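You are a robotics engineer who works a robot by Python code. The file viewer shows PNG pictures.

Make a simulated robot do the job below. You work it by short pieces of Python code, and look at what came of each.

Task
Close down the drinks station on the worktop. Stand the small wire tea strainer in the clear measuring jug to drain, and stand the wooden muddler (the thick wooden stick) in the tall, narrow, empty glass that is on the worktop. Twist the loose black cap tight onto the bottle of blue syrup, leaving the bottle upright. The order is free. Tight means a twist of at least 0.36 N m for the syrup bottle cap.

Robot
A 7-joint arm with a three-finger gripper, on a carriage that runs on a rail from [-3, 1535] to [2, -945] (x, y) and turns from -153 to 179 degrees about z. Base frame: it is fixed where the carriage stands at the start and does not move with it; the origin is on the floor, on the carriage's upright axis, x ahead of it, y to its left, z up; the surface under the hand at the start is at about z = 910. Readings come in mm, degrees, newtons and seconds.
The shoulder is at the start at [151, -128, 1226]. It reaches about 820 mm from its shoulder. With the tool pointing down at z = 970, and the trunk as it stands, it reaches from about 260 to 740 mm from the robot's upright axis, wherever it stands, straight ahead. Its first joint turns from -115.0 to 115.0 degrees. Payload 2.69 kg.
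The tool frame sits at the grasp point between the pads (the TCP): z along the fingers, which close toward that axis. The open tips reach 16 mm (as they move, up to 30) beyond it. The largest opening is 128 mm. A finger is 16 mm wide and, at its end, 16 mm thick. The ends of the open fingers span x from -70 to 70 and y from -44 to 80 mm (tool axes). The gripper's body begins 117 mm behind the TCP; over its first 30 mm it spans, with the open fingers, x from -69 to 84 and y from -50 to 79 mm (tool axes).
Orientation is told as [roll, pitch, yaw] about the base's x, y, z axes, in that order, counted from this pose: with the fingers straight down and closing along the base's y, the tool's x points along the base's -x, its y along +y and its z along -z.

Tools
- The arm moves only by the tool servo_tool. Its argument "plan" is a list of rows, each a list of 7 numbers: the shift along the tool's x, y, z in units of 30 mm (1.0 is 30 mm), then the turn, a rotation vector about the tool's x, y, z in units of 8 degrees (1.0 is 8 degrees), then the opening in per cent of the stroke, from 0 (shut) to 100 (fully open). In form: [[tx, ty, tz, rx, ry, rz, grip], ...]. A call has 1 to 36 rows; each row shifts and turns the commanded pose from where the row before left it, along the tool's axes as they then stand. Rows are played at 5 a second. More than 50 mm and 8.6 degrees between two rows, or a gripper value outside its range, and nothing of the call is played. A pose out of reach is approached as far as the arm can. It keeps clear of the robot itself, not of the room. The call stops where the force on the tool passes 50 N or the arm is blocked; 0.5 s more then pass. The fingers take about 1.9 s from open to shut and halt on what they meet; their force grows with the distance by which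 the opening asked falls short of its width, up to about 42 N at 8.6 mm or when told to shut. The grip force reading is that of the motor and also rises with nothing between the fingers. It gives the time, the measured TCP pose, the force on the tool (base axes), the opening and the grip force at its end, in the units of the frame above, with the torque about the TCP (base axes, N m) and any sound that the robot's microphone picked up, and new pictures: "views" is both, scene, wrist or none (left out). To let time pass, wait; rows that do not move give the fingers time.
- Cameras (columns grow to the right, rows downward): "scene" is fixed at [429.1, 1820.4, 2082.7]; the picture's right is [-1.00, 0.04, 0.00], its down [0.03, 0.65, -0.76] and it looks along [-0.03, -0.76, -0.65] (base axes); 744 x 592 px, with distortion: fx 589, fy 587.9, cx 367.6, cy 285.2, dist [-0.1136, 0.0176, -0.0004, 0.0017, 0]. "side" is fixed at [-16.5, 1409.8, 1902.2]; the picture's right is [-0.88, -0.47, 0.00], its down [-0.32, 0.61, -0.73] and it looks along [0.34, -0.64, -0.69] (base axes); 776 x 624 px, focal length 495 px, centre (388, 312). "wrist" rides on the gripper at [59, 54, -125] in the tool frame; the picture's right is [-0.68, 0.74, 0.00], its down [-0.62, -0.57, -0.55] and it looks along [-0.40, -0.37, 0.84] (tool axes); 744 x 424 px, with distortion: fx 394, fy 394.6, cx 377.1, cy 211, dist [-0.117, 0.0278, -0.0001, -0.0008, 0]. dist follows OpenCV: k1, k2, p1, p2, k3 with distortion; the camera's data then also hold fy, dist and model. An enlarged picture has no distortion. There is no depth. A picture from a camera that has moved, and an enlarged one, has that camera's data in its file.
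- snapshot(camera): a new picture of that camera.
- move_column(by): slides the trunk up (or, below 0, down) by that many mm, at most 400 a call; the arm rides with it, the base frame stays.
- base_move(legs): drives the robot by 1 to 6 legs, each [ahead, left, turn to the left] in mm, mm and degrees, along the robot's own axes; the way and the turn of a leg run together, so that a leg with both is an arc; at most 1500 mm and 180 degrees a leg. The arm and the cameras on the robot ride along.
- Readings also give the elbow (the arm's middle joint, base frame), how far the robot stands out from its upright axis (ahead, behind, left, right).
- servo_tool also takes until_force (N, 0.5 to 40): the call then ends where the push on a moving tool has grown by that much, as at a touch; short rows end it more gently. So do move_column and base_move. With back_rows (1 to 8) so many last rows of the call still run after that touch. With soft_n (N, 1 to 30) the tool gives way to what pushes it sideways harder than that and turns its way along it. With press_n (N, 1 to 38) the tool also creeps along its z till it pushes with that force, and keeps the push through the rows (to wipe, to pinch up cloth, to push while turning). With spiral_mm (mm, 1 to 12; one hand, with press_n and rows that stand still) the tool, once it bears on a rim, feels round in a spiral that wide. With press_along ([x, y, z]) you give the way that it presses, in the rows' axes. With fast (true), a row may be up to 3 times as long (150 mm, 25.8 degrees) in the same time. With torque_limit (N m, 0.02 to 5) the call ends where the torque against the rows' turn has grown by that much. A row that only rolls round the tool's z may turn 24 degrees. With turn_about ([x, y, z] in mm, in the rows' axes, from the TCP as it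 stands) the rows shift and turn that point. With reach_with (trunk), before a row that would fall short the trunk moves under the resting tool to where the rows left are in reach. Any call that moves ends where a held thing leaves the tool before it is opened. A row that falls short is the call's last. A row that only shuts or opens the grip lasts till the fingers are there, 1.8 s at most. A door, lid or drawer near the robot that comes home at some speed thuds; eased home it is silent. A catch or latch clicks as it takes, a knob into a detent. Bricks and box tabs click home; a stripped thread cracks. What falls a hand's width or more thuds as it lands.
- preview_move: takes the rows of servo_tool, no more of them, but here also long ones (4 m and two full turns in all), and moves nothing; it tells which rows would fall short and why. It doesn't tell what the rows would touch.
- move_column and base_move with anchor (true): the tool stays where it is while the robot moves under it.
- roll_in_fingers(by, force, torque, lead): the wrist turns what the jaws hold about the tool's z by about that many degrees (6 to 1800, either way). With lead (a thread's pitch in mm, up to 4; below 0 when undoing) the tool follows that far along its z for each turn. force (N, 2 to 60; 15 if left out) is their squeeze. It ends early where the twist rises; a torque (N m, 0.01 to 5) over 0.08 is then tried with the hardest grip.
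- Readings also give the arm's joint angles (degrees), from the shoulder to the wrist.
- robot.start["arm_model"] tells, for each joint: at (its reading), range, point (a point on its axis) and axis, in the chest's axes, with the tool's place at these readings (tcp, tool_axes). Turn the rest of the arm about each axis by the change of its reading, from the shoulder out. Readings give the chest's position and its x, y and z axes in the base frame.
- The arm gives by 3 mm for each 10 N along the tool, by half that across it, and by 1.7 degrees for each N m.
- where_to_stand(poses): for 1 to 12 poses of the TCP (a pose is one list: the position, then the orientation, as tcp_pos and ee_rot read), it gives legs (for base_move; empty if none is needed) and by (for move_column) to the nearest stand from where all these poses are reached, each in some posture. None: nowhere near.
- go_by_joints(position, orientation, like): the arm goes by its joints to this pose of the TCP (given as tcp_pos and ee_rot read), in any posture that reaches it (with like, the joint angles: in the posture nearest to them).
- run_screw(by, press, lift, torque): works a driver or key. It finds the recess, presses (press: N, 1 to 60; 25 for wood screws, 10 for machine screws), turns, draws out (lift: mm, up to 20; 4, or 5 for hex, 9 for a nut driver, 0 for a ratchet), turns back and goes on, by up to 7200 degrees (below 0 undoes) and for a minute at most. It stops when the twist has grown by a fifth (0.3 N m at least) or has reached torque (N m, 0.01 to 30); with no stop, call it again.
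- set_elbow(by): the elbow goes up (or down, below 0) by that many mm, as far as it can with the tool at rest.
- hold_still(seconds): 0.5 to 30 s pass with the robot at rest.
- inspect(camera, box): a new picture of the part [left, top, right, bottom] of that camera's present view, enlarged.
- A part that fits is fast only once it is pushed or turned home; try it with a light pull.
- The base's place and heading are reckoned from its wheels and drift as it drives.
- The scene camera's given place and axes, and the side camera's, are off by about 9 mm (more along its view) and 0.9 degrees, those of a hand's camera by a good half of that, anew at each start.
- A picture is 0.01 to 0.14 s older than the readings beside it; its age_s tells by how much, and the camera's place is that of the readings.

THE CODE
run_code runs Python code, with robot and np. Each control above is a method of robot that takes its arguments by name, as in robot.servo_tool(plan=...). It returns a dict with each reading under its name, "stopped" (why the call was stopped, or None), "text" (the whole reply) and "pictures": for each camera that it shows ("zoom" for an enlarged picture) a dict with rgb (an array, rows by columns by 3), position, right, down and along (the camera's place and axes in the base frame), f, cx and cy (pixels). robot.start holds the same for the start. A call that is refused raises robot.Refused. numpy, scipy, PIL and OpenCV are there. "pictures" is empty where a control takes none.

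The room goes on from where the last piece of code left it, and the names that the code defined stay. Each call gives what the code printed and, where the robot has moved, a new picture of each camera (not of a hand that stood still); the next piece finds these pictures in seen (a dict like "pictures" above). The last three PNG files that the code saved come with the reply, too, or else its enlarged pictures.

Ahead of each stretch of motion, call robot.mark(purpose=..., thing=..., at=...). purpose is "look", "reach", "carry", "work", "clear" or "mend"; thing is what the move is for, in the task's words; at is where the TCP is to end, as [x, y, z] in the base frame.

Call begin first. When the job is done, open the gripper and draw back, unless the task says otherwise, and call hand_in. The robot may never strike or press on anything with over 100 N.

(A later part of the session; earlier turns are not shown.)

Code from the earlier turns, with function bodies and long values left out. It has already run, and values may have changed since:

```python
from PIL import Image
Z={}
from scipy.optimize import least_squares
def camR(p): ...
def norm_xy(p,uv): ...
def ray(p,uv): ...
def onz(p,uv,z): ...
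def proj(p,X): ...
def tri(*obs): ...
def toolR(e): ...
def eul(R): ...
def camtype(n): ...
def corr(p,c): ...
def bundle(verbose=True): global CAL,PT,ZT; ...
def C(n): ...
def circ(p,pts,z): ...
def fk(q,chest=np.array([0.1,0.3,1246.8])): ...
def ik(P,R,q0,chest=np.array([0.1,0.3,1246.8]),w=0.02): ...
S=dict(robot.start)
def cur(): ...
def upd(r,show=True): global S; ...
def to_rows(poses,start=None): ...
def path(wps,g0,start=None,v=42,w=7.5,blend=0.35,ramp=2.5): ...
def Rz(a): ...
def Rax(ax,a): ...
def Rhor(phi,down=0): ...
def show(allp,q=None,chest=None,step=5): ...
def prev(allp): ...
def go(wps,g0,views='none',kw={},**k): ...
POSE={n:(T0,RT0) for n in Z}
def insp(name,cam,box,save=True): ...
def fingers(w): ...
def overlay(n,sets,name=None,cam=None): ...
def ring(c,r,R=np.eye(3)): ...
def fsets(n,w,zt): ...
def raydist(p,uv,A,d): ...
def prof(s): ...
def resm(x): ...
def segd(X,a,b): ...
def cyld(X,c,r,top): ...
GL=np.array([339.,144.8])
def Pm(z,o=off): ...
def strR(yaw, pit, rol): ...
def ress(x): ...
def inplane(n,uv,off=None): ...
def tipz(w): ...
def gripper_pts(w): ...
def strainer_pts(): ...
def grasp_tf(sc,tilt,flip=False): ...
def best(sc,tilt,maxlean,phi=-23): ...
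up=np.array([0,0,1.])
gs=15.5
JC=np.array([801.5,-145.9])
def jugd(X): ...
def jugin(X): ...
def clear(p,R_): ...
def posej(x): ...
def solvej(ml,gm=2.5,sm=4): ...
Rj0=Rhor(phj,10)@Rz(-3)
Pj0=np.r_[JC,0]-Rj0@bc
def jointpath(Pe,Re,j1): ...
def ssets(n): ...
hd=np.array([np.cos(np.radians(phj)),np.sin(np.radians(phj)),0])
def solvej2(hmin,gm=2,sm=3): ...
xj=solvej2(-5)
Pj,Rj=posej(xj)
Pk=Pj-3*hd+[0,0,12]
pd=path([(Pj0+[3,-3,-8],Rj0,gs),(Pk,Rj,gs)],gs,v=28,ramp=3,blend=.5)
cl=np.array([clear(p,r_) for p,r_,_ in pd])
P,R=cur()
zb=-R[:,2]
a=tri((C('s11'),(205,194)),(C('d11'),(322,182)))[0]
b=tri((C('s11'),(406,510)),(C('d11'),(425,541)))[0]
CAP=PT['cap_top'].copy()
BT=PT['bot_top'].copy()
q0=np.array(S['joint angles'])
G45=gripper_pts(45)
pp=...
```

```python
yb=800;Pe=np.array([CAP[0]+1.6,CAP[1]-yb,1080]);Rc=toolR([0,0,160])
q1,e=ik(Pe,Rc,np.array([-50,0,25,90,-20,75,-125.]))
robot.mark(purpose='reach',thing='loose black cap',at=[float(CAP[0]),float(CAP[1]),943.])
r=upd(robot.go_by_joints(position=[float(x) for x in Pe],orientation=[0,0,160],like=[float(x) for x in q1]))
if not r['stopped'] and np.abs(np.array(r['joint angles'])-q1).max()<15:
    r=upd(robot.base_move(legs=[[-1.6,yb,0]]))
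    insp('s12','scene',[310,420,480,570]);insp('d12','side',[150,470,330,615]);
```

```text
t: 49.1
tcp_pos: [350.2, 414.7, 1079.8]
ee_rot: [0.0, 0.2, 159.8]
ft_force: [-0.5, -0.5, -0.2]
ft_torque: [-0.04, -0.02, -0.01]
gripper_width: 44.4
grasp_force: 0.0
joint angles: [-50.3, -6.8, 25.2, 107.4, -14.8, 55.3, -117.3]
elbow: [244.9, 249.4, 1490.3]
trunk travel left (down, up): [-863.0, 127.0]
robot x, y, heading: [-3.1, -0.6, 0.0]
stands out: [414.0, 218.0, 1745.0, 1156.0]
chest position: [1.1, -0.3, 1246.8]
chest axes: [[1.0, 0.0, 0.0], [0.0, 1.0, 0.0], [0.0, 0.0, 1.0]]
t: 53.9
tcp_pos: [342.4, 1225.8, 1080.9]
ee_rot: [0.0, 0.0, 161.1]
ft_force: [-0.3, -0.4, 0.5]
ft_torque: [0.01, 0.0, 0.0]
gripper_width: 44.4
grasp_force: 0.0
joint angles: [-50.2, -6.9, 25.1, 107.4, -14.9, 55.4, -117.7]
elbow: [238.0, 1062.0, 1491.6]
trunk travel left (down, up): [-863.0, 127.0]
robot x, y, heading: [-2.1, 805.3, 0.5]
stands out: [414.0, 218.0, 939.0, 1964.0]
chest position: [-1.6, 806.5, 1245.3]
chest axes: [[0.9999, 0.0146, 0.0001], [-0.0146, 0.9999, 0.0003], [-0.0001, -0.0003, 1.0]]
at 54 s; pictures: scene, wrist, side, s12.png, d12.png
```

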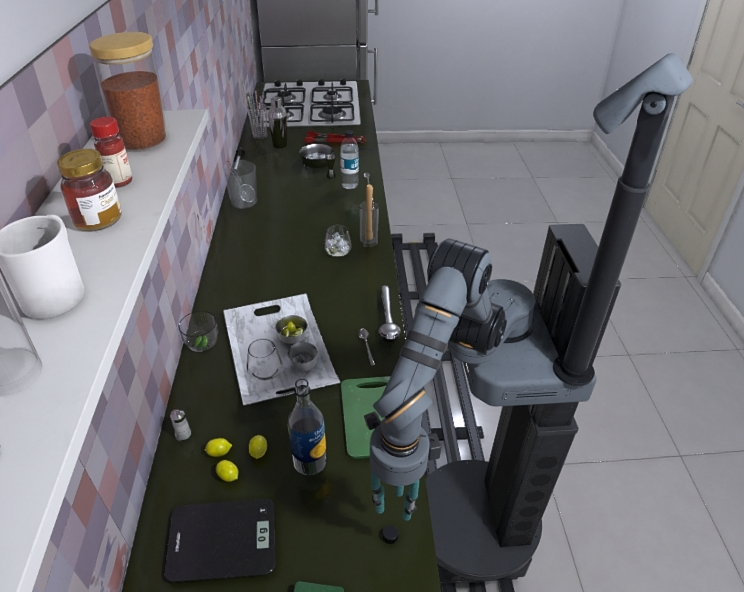

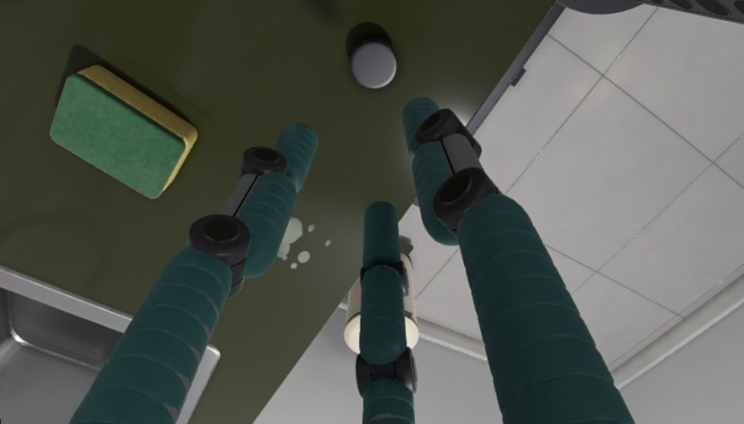

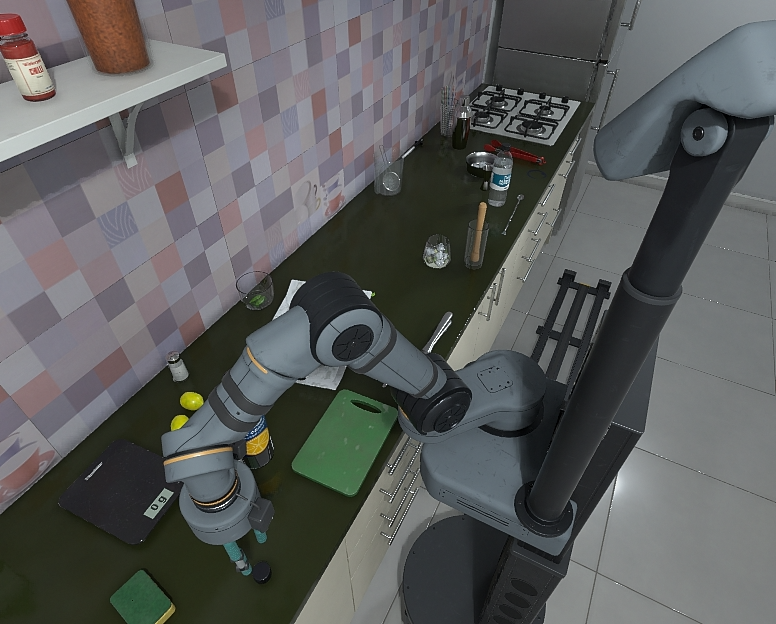

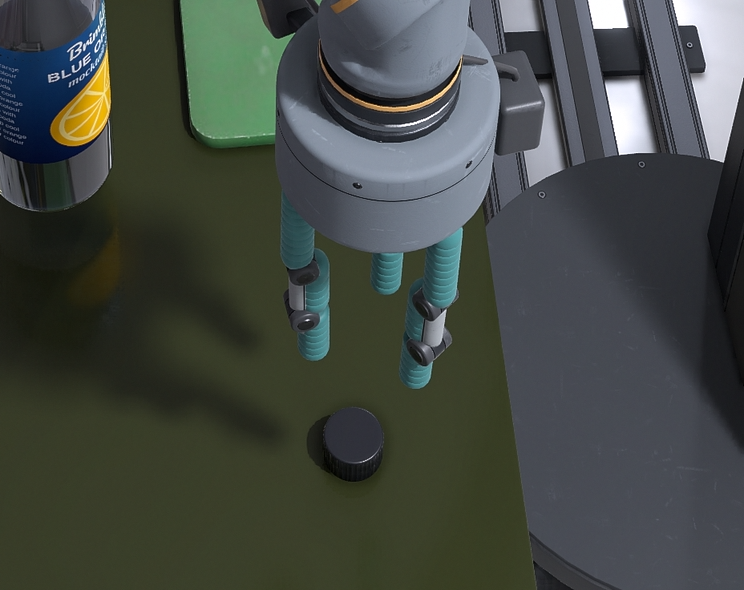

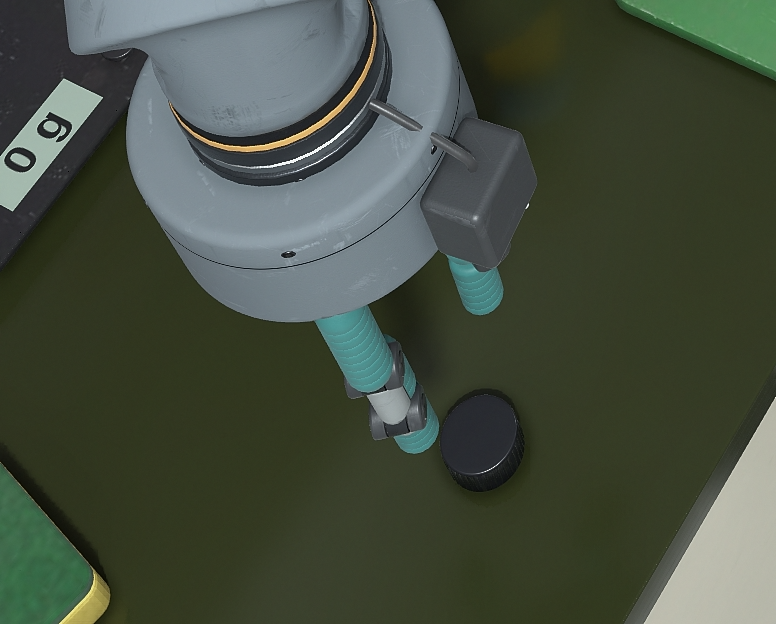

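```python
P,R=cur();fg=fingers(44.4)
insp('w12_a','wrist',[290,10,460,110])
for f,a,b in [(fg[0],(387,281),(480,294)),(fg[1],(415.5,374),(417,431))]:
    X=tri((C('s12'),a),(C('d12'),b));print(X,X[0]-(P+R@np.r_[f,26]))
for f,a in zip(fg,[(387,281),(415.5,374),(314.5,347)]):
    Y=P+R@np.r_[f,26];print(onz(C('s12'),a,Y[2])-Y)
Z['w12']=seen['wrist'];POSE['w12']=cur()
for z in (929.5,931): print(onz(C('w12'),(373.5,65),z),onz(C('s12'),(353,435),z))
```

```text
(array([ 334.23, 1197.79, 1054.84]), [0.4, 0.4]) [ 1.62  0.56 -0.06]
(array([ 324.4 , 1247.97, 1052.53]), [0.2, 0.2]) [ 1.85 -0.59 -2.37]
[1.42 1.   0.  ]
[1.99 0.91 0.  ]
[1.62 1.14 0.  ]
[ 347.33 1215.1   929.5 ] [ 349.41 1213.96  929.5 ]
[ 347.49 1214.79  931.  ] [ 349.51 1214.74  931.  ]
at 54 s; pictures: w12_a.png
```

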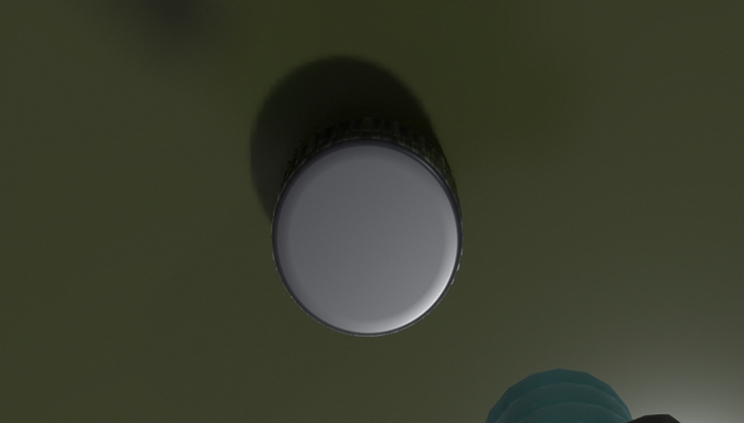

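```python
OFF=np.array([1.8,0,-1.]);Pc=np.array([347.5,1214.6,942.5]);Rc=toolR([0,0,162])
robot.mark(purpose='reach',thing='loose black cap',at=[float(x) for x in Pc])
r=go([(Pc+[0,0,50],Rc,40),(Pc,Rc,40)],36,v=30,ramp=3)
Z['w13']=robot.snapshot(camera='wrist')['pictures']['wrist'];POSE['w13']=cur()
insp('s13','scene',[345,490,435,565]);insp('w13_a','wrist',[260,60,500,240]);
```

```text
t: 55.9
tcp_pos: [350.5, 1214.7, 941.7]
ee_rot: [0.1, 0.0, 161.9]
ft_force: [-0.2, 0.0, 0.5]
ft_torque: [0.01, 0.02, 0.01]
gripper_width: 51.2
grasp_force: 0.2
joint angles: [-48.4, -7.6, 44.7, 113.9, -6.7, 25.0, -111.1]
elbow: [288.1, 1116.7, 1426.8]
joints allow a turn about the tool's z of: [300.0, -60.0]
trunk travel left (down, up): [-863.0, 127.0]
robot x, y, heading: [-2.1, 805.4, 0.5]
stands out: [421.0, 219.0, 939.0, 1964.0]
chest position: [-1.4, 807.0, 1245.3]
chest axes: [[0.9999, 0.0146, -0.0001], [-0.0146, 0.9999, 0.0], [0.0001, 0.0, 1.0]]
at 56 s; pictures: scene, wrist, side, s13.png, w13_a.png
```

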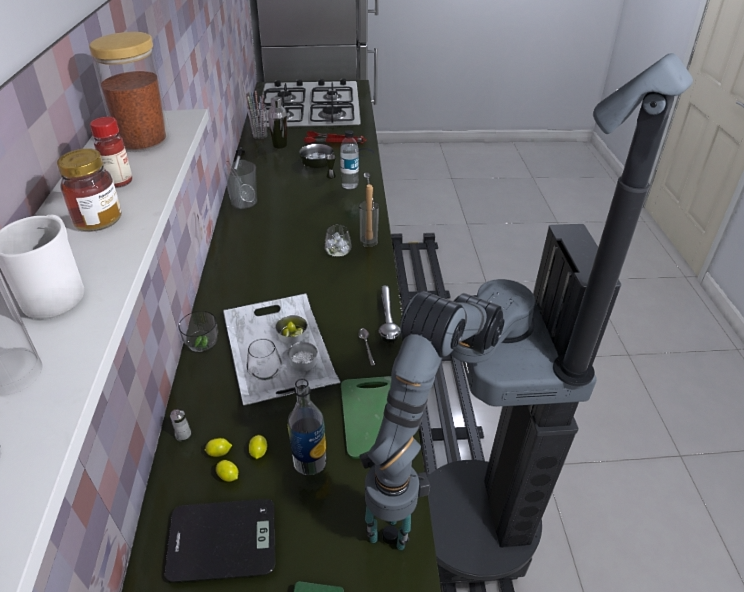

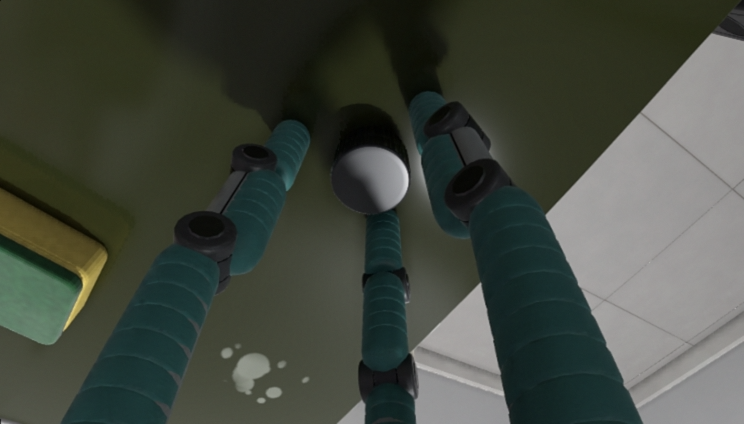

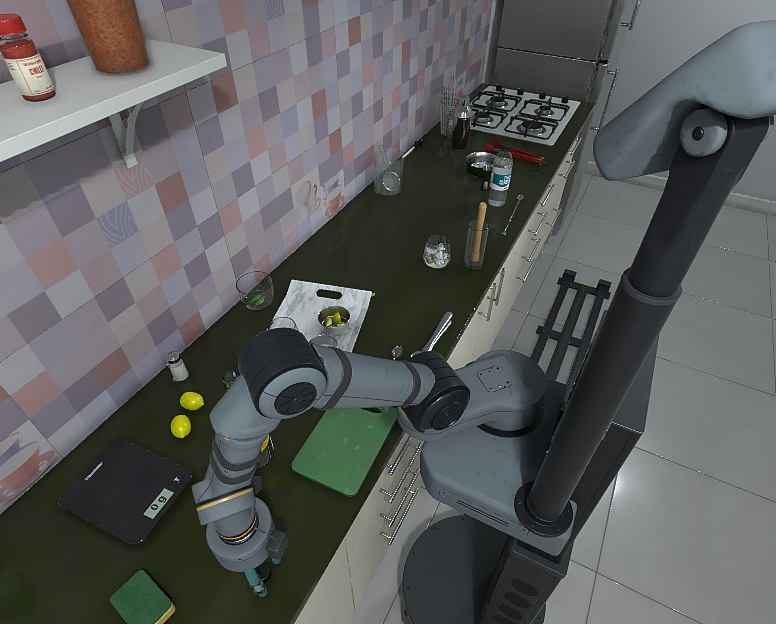

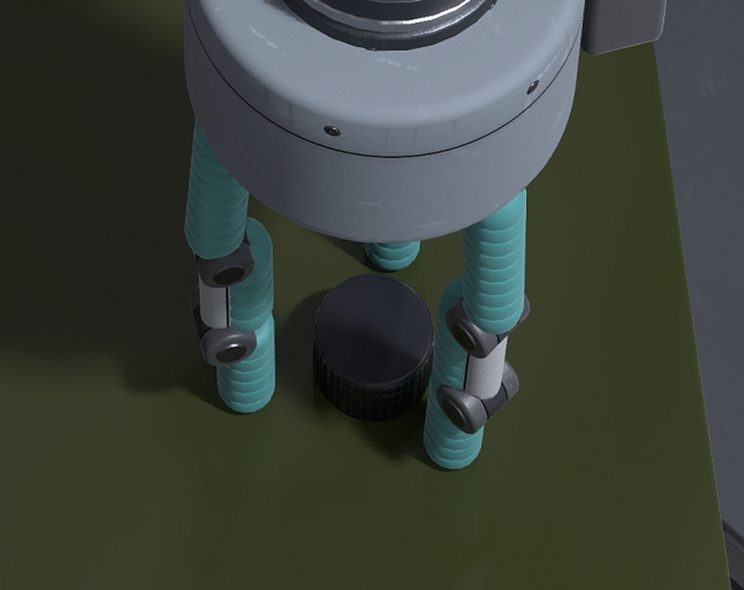

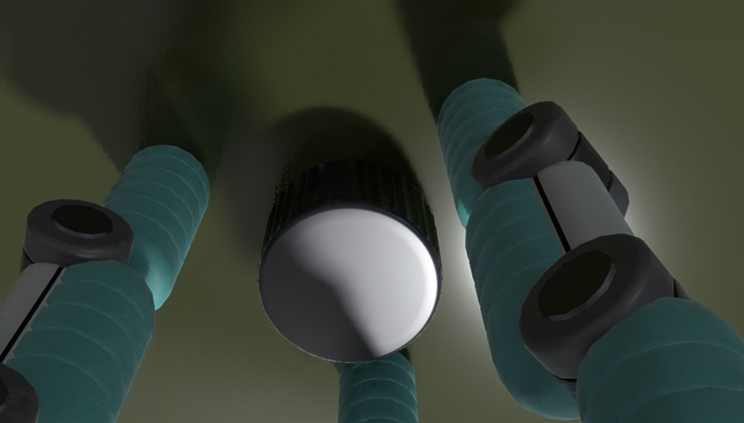

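```python
P,R=cur();gc=17
robot.mark(purpose='reach',thing='loose black cap',at=[float(x) for x in Pc])
rows=to_rows([(P+[-1.2,0,.3],R,35),(P+[-2.4,0,.5],R,30),(P+[-2.4,0,.5],R,gc)])
r=upd(robot.servo_tool(plan=rows))
insp('w14_a','wrist',[260,60,500,240]);Pgrip=cur()[0].copy()
BR=BT-OFF
if 29<r['gripper_width']<36 and r['grasp_force']>15:
    Pb=np.array([BR[0],BR[1],BR[2]+31+10])
    robot.mark(purpose='carry',thing='loose black cap',at=[float(BR[0]),float(BR[1]),float(BR[2]+18)])
    P,R=cur()
    r=go([(P+[0,0,70],Rc,gc),([410,1145,1215],Rc,gc),(Pb+[-15,17,38],Rc,gc),(Pb,Rc,gc)],gc,ramp=3.5,blend=.8)
    insp('s15','scene',[258,345,348,420]);insp('w15_a','wrist',[260,20,500,240]);insp('d15','side',[185,325,285,410]);
```

```text
t: 57.4
tcp_pos: [347.1, 1214.4, 942.0]
ee_rot: [0.1, 0.0, 161.9]
ft_force: [0.3, -0.3, -0.5]
ft_torque: [0.0, -0.03, -0.04]
gripper_width: 31.4
grasp_force: 41.4
joint angles: [-48.6, -7.7, 44.4, 114.6, -6.5, 24.5, -110.6]
elbow: [285.5, 1117.0, 1425.6]
joints allow a turn about the tool's z of: [300.0, -60.0]
trunk travel left (down, up): [-863.0, 127.0]
robot x, y, heading: [-2.1, 805.4, 0.5]
stands out: [417.0, 218.0, 939.0, 1964.0]
chest position: [-1.5, 807.0, 1245.3]
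chest axes: [[0.9999, 0.0146, 0.0], [-0.0146, 0.9999, 0.0], [0.0, 0.0, 1.0]]
t: 61.0
tcp_pos: [517.2, 1021.9, 1226.4]
ee_rot: [0.0, 0.3, 161.9]
ft_force: [0.3, -0.6, 0.0]
ft_torque: [0.02, -0.02, 0.04]
gripper_width: 31.5
grasp_force: 40.2
joint angles: [-21.5, -4.0, 15.9, 84.5, -28.8, 95.2, -164.3]
elbow: [304.2, 916.3, 1516.2]
joints allow a turn about the tool's z of: [360.0, -10.0]
trunk travel left (down, up): [-863.0, 127.0]
robot x, y, heading: [-2.1, 805.4, 0.5]
stands out: [584.0, 218.0, 939.0, 1964.0]
chest position: [-1.6, 807.0, 1245.3]
chest axes: [[0.9999, 0.0146, 0.0001], [-0.0146, 0.9999, 0.0], [-0.0001, 0.0, 1.0]]
at 61 s; pictures: scene, wrist, side, s15.png, w15_a.png, d15.png
```

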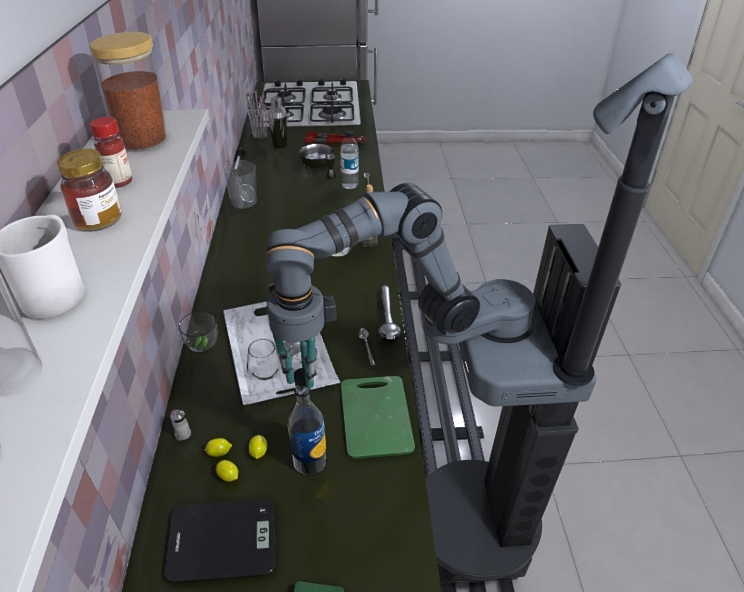

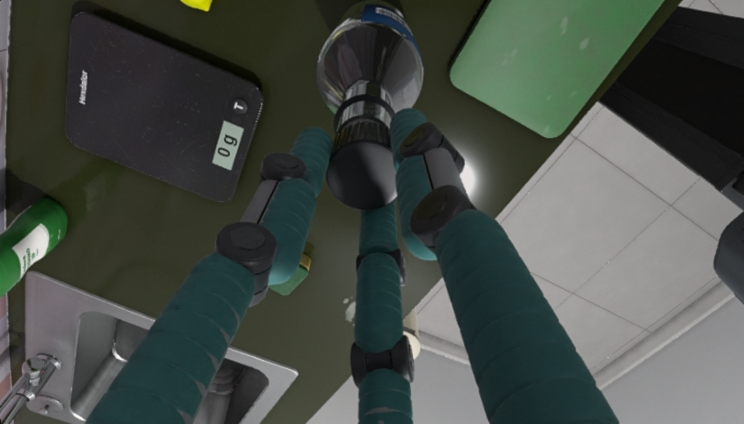

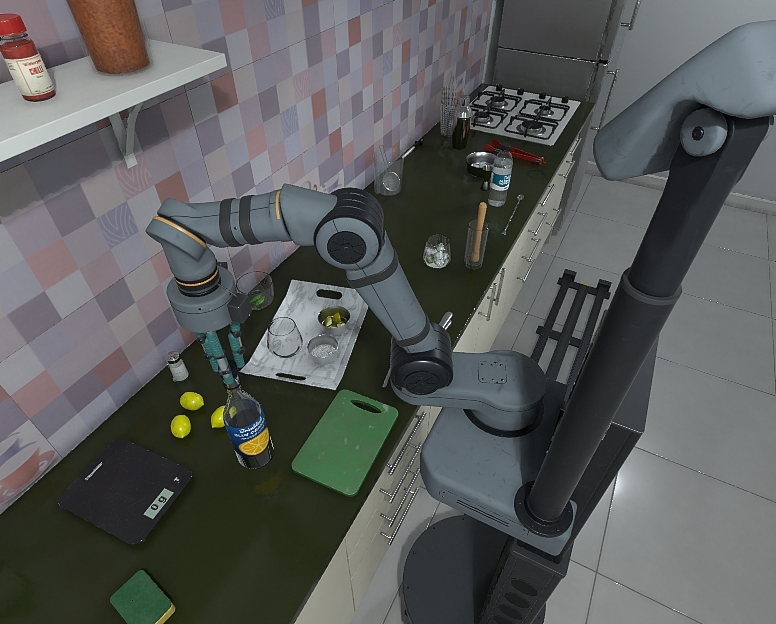

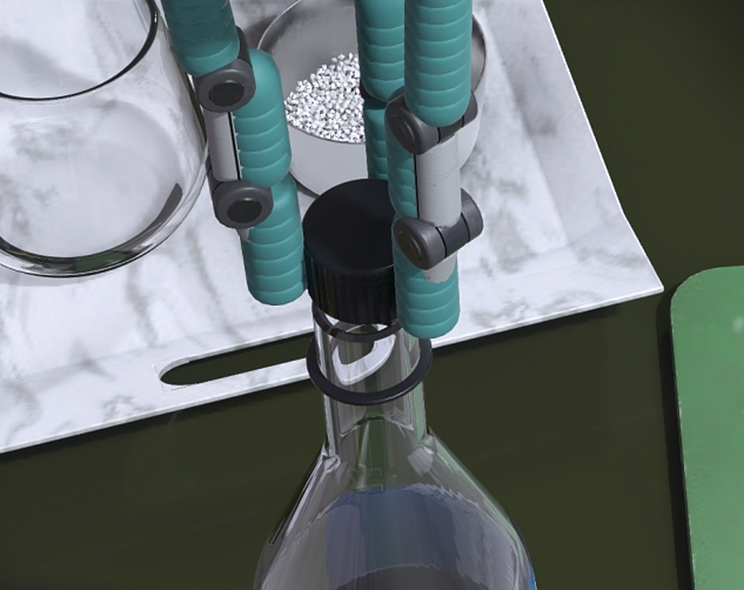

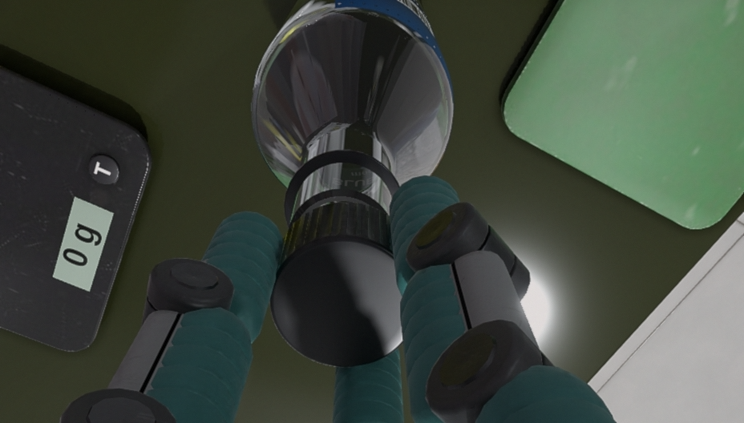

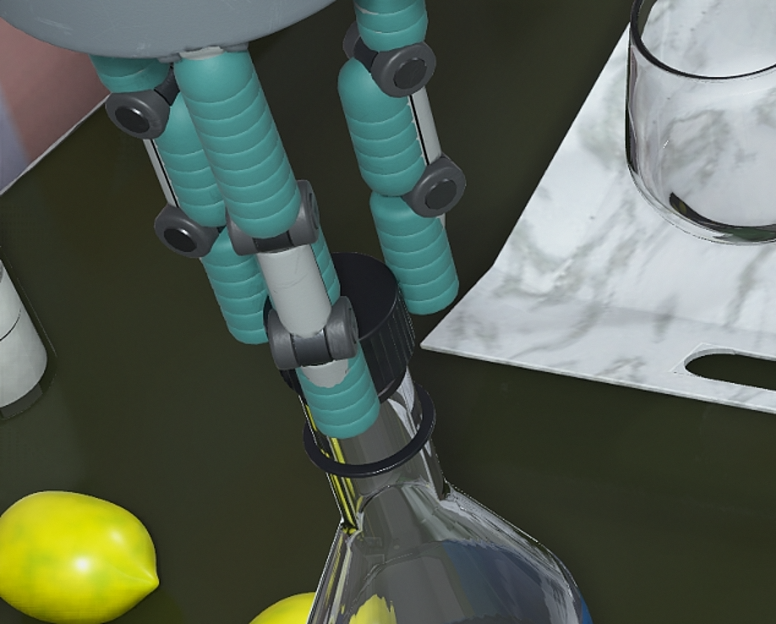

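```python
P,R=cur();fg=fingers(31.5)
# knuckle discs / finger ends in both fixed cameras
for f,a,b in [(fg[1],(427,311),(344.5,407)),(fg[2],(275,280),(257,318))]:
    X=tri((C('s15'),a),(C('d15'),b));print(X,X[0]-(P+R@np.r_[f,25]))
print('neck',BT,'ring',tri((C('s_bot'),(336.5,100)),(C('d_bot'),(288,102)))[0])
for z in (1213,1214.5):
    print('captop',z,circ(C('s15'),[(302,229),(365,178),(360,278),(320,192),(318,263)],z),circ(C('d15'),[(337,252),(375,260),(399,290),(385,326),(262,312)],z))
print('ring fixed',circ(C('s15'),[(306,356),(432,352),(369,403),(325,391),(414,389)],1162),circ(C('d15'),[(302,436),(437,412),(362,476),(410,458),(320,465)],1162))
print('ring wrist',circ(C('w15_a'),[(284,205),(300,167),(342,149),(380,163),(399,187)],1164))
print('cap wrist',circ(C('w15_a'),[(270,300),(338,367),(338,235),(290,348),(386,347),(290,253),(386,254)],P[2]-11.5),P)
for n in ('s15','d15'):
    overlay(n,[(ring(P+OFF+R@[0,0,z],16.4,R),(255,0,0)) for z in (11.5,31)]+[(ring(BT,13.3),(255,255,0)),(ring(BT-[0,0,21],16.8),(255,255,0))]+[(ring(P+OFF+R@np.r_[f,25],8,R),(255,0,255)) for f in fg])
overlay('w15_a',[(ring(P+R@[0,0,z],16.4,R),(255,0,0)) for z in (11.5,31)]+[(ring(BR,13.3),(255,255,0)),(ring(BR-[0,0,21],16.8),(255,255,0))])
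```

```text
(array([ 501.94, 1038.28, 1199.42]), [0.1, 0.1]) [ 0.47 -1.26 -1.88]
(array([ 540.9 , 1026.04, 1198.94]), [0.2, 0.2]) [ 0.34 -0.72 -2.57]
neck [ 519.45 1020.42 1182.89] ring [ 519.88 1020.55 1161.77]
captop 1213 (array([ 516.49, 1021.39]), np.float64(34.2), array([-0.4, -0.4,  0.2,  0.6, -0.2])) (array([ 516.94, 1021.75]), np.float64(33.0), array([ 0.4, -0.4, -0. ,  0.2, -0.1]))
captop 1214.5 (array([ 516.34, 1022.76]), np.float64(34.2), array([-0.4, -0.4,  0.2,  0.6, -0.2])) (array([ 515.78, 1022.59]), np.float64(32.9), array([ 0.4, -0.4, -0. ,  0.2, -0.1]))
ring fixed (array([ 519.51, 1019.8 ]), np.float64(33.0), array([ 0.2, -0.3, -0.2, -0.2,  0.5])) (array([ 520.09, 1019.68]), np.float64(33.6), array([ 0.2, -0.1,  0.1,  0. , -0.3]))
ring wrist (array([ 518.61, 1020.98]), np.float64(32.4), array([ 0. , -0.1,  0.1, -0.1,  0.1]))
cap wrist (array([ 517.26, 1022.26]), np.float64(31.4), array([-0.7,  0.7,  0.5,  0.2, -0.7,  0. , -0.1])) [ 517.2 1021.9 1226.4]
at 61 s; pictures: s15_o.png, d15_o.png, w15_a_o.png
```

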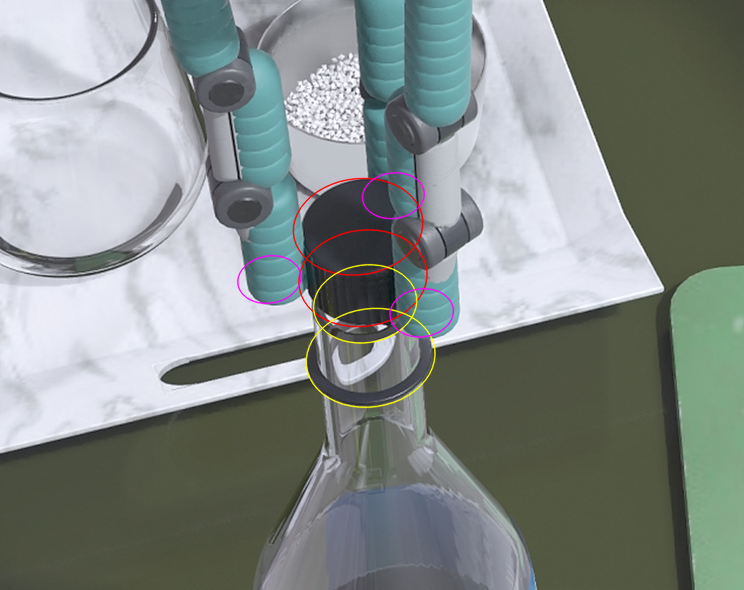

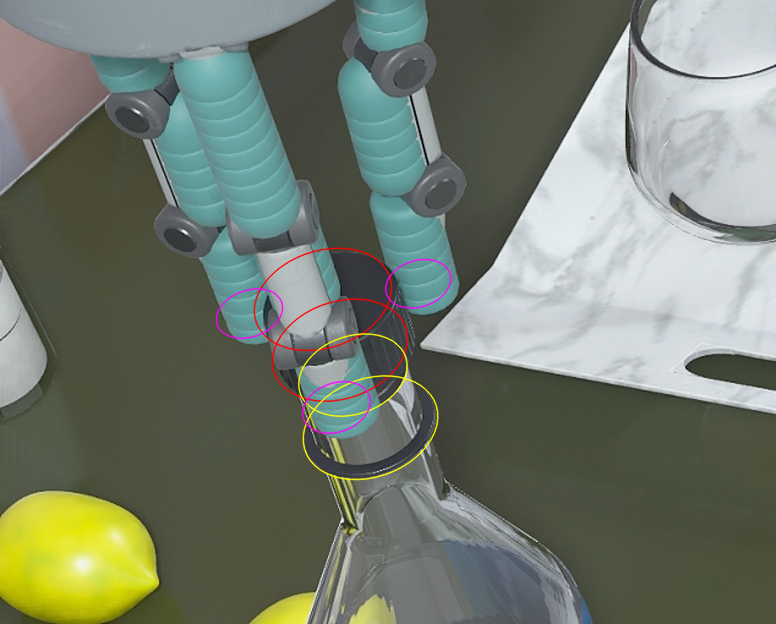

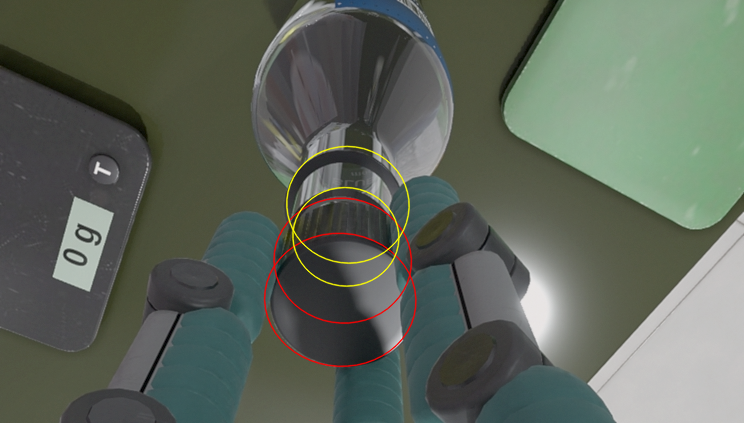

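```python
BX=np.array([519.1,1020.8])
robot.mark(purpose='carry',thing='loose black cap',at=[519.1,1020.8,1202.])
k=np.r_[BX,1220];pp=path([(k,Rc,gc)],gc,v=2.5,ramp=.5)+path([(np.r_[BX,1196],Rc,gc)],gc,start=(k,Rc),v=2,ramp=.5)
r=upd(robot.servo_tool(plan=to_rows(pp),until_force=4))
insp('s16','scene',[248,362,372,482]);insp('w16_a','wrist',[260,20,500,240]);insp('d16','side',[185,335,285,420]);
```

```text
t: 63.0
tcp_pos: [518.2, 1020.8, 1215.8]
ee_rot: [0.0, 0.3, 161.9]
ft_force: [-0.1, 0.2, 0.6]
ft_torque: [-0.01, 0.0, -0.01]
gripper_width: 31.5
grasp_force: 40.3
joint angles: [-21.2, -4.0, 16.1, 86.8, -27.5, 91.9, -163.2]
elbow: [308.4, 915.6, 1513.9]
joints allow a turn about the tool's z of: [360.0, -10.0]
trunk travel left (down, up): [-863.0, 127.0]
robot x, y, heading: [-2.1, 805.4, 0.5]
stands out: [585.0, 218.0, 939.0, 1964.0]
chest position: [-1.7, 806.9, 1245.2]
chest axes: [[0.9999, 0.0146, 0.0002], [-0.0146, 0.9999, 0.0], [-0.0002, 0.0, 1.0]]
stopped in row 7: the force on the tool changed by as much as was asked; the commanded pose now lies on the row's line, as far along as the tool got
at 63 s; pictures: scene, wrist, side, s16.png, w16_a.png, d16.png
```

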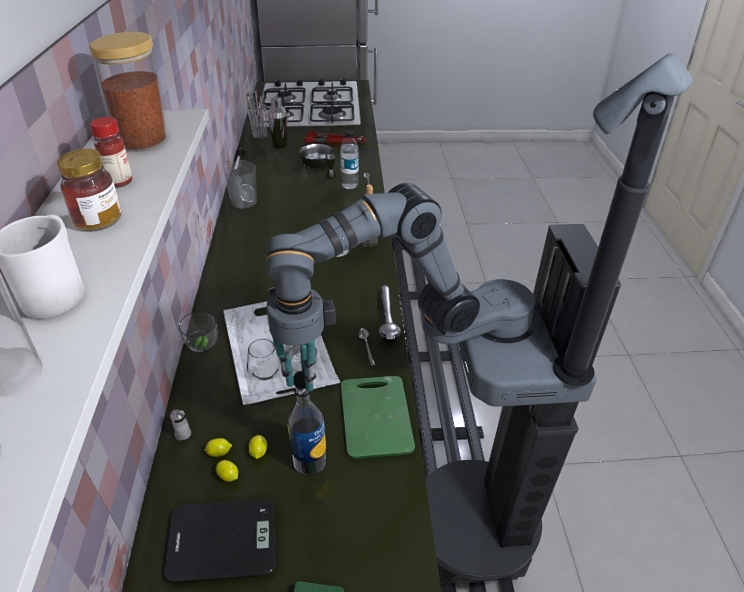

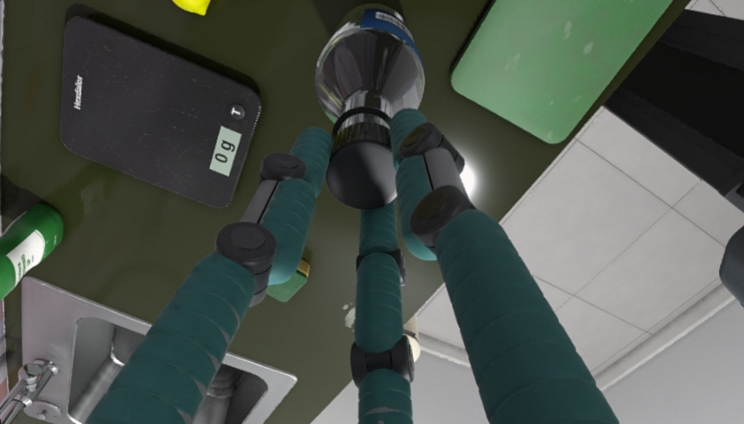

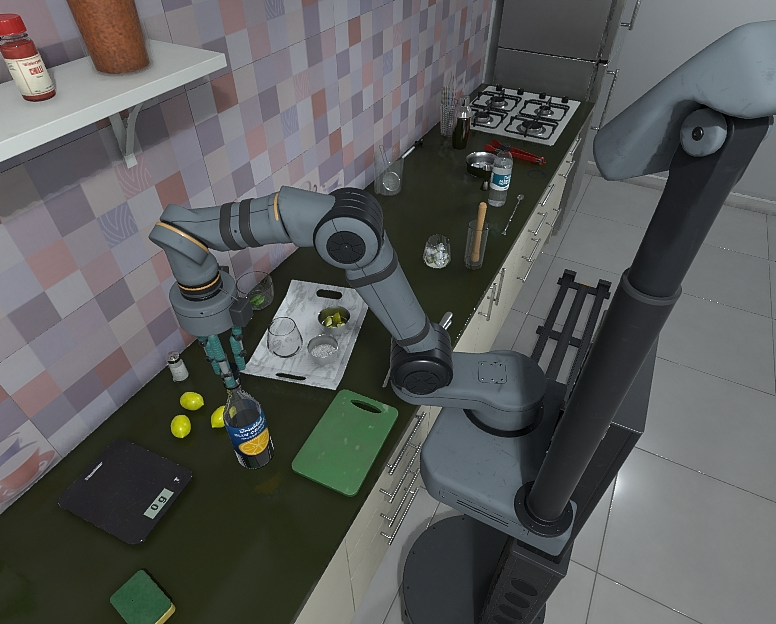

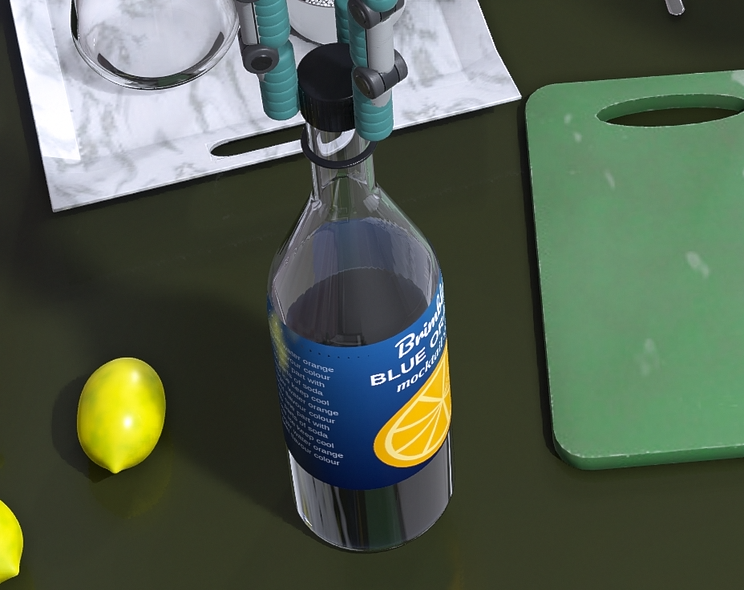

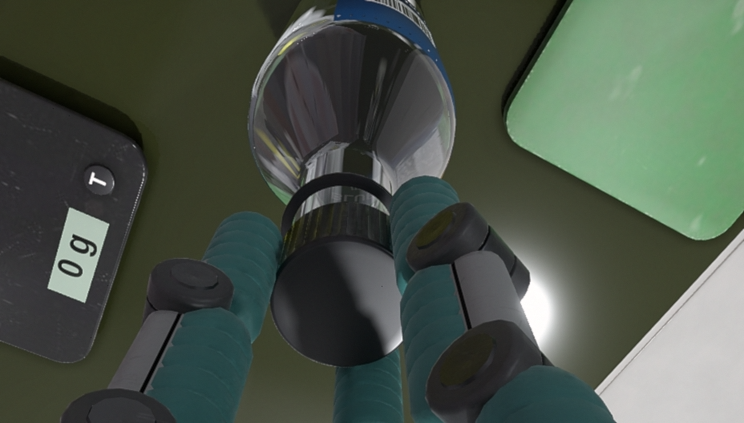

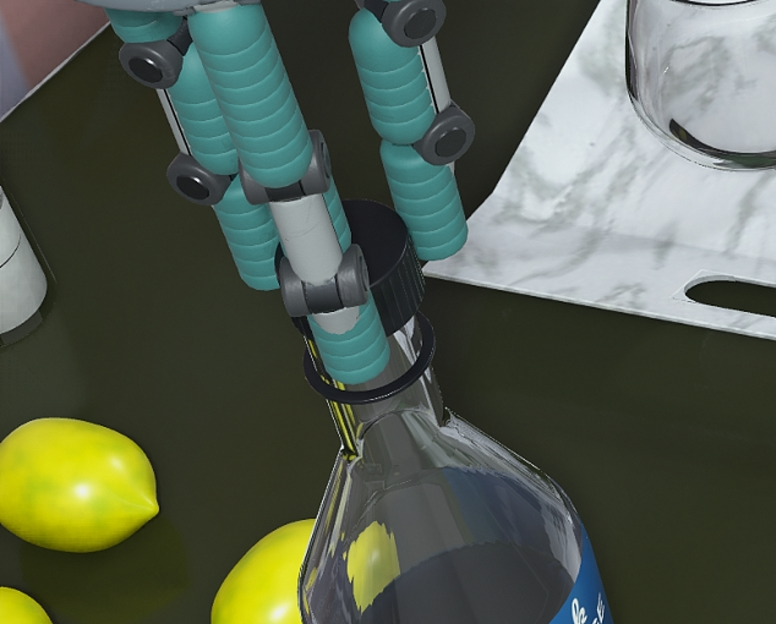

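```python
P,R=cur()
insp('s16b','scene',[276,360,332,405]);insp('d16b','side',[203,357,259,402]);insp('w16b','wrist',[300,90,430,215])
for n in ('s16b','d16b','w16b'):
    im=np.clip(255*(Z[n]['rgb']/255.)**0.55,0,255).astype(np.uint8);Image.fromarray(im).save(n+'_g.png')
```

```text
at 63 s; pictures: s16b_g.png, d16b_g.png, w16b_g.png
```

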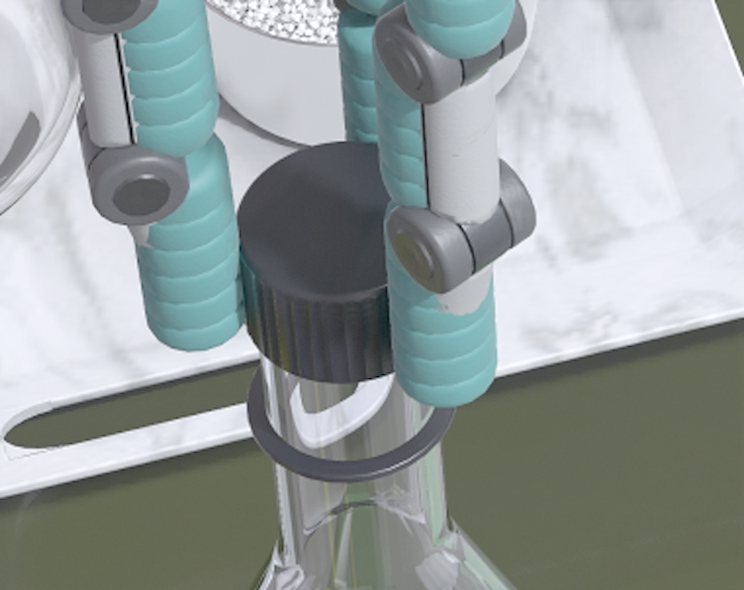

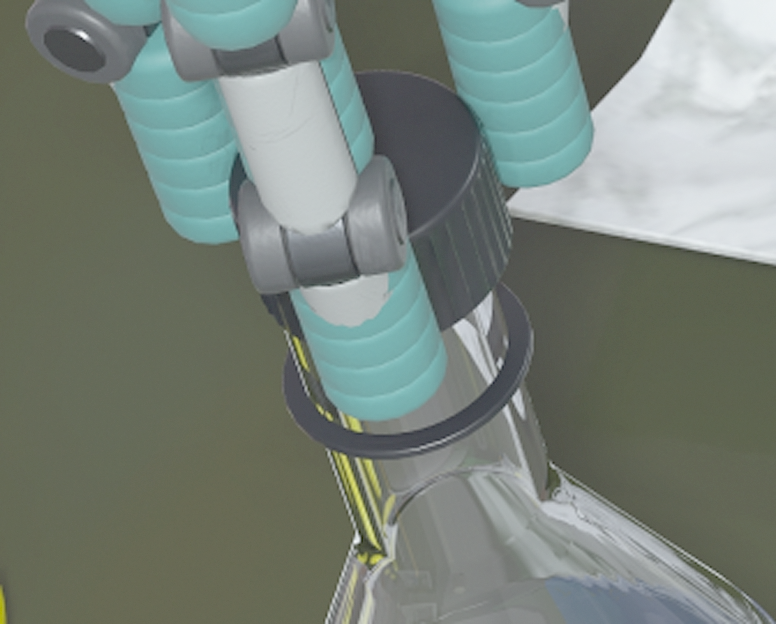

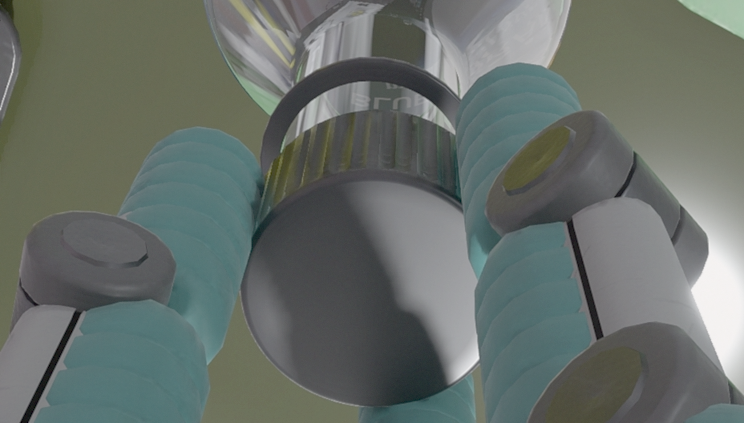

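```python
def fitc(obs,x0,rad=None):
    def f(x):
        rr=x[3] if rad is None else rad
        return [np.linalg.norm(onz(C(n),uv,x[2])[:2]-x[:2])-rr for n,uvs in obs.items() for uv in uvs]+[1e-3*(x[3]-16),1e-3*(x[2]-x0[2])]
    s=least_squares(f,x0);return s.x,np.round(s.fun[:-2],1)
capb={'s16b':[(247,325),(260,352),(290,374),(340,384),(390,374)],'d16b':[(513,232),(505,270),(480,303),(442,329),(285,330),(268,312)]}
capt={'s16b':[(237,222),(250,184),(290,153),(345,141),(378,144)],'d16b':[(360,71),(400,70),(440,84),(470,112)]}
rng={'s16b':[(247,408),(258,445),(295,473),(345,482),(400,472),(440,443),(456,410)],'d16b':[(283,388),(296,425),(340,452),(390,459),(450,445),(505,405),(533,345),(520,303)]}
print('cap bottom',fitc(capb,[518,1021,1184,16]),fitc(capb,[518,1021,1184,16],16.4))
print('ring',fitc(rng,[518,1021,1161,16]))
wc=[(262,195),(280,152),(320,122),(375,110),(420,118),(455,136)];wr=[(261,160),(272,113),(310,75),(365,57),(420,68),(458,97)]
for z in (1184,1185): print('w cap',z,circ(C('w16b'),wc,z))
for z in (1161,1162,1163): print('w ring',z,circ(C('w16b'),wr,z))
print('w top',circ(C('w16b'),[(241,290),(262,352),(310,393),(365,406),(430,396),(475,367)],1204.3),P)
```

```text
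cap bottom (array([ 518.62, 1019.22, 1183.75,   16.5 ]), array([-0.3,  0. ,  0.2,  0.1, -0.1,  0.1,  0.1,  0. , -0.3, -0. ,  0.1])) (array([ 518.66, 1019.19, 1183.57,   16.  ]), array([-0.2,  0. ,  0.1,  0.1, -0.1,  0.1,  0.2,  0. , -0.3,  0. ,  0.2]))
ring (array([ 519.58, 1020.57, 1162.04,   16.52]), array([ 0. ,  0.1, -0.1, -0.2,  0.1,  0.1, -0.1, -0. ,  0.1, -0.2,  0. ,  0.2, -0. ,  0. , -0.1]))
w cap 1184 (array([ 519.11, 1021.01]), np.float64(31.6), array([-0.1,  0.2, -0. , -0.1, -0.1,  0.1]))
w cap 1185 (array([ 519.32, 1020.57]), np.float64(31.4), array([-0.1,  0.2, -0. , -0.1, -0.1,  0.1]))
w ring 1161 (array([ 519.37, 1023.35]), np.float64(33.1), array([-0. ,  0.1, -0.1,  0.1,  0. , -0. ]))
w ring 1162 (array([ 519.56, 1022.96]), np.float64(32.9), array([-0. ,  0.1, -0.1,  0.1,  0. , -0. ]))
w ring 1163 (array([ 519.74, 1022.56]), np.float64(32.7), array([-0. ,  0.1, -0.1,  0.1,  0. , -0. ]))
w top (array([ 519.04, 1021.13]), np.float64(31.9), array([-0. , -0. ,  0.1, -0.1, -0.1,  0.1])) [ 518.2 1020.8 1215.8]
at 63 s; pictures: none, as the robot has not moved
```

```python
BX=P[:2]+[0.8,1.5]
robot.mark(purpose='carry',thing='loose black cap',at=[float(BX[0]),float(BX[1]),1202.])
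r=upd(robot.servo_tool(plan=to_rows([(np.r_[BX,P[2]+0.5],R,gc)])),False);print(r['tcp_pos'],r['ee_rot'],r['ft_force'],BX)
P,R=cur()
if np.linalg.norm(P[:2]-BX)<0.8:
    r=go([([P[0],P[1],1195],R,gc)],gc,v=2,ramp=1,kw=dict(until_force=4))
insp('s17b','scene',[276,360,332,405]);insp('d17b','side',[203,357,259,402]);insp('w17b','wrist',[300,90,430,215])
for n in ('s17b','d17b','w17b'):
    im=np.clip(255*(Z[n]['rgb']/255.)**0.55,0,255).astype(np.uint8);Image.fromarray(im).save(n+'_g.png')
```

```text
[519.3, 1020.6, 1213.5] [0.0, 0.2, 161.9] [0.2, 0.1, 0.2] [ 519.  1022.3]
at 63 s; pictures: scene, wrist, side, s17b_g.png, d17b_g.png, w17b_g.png
```

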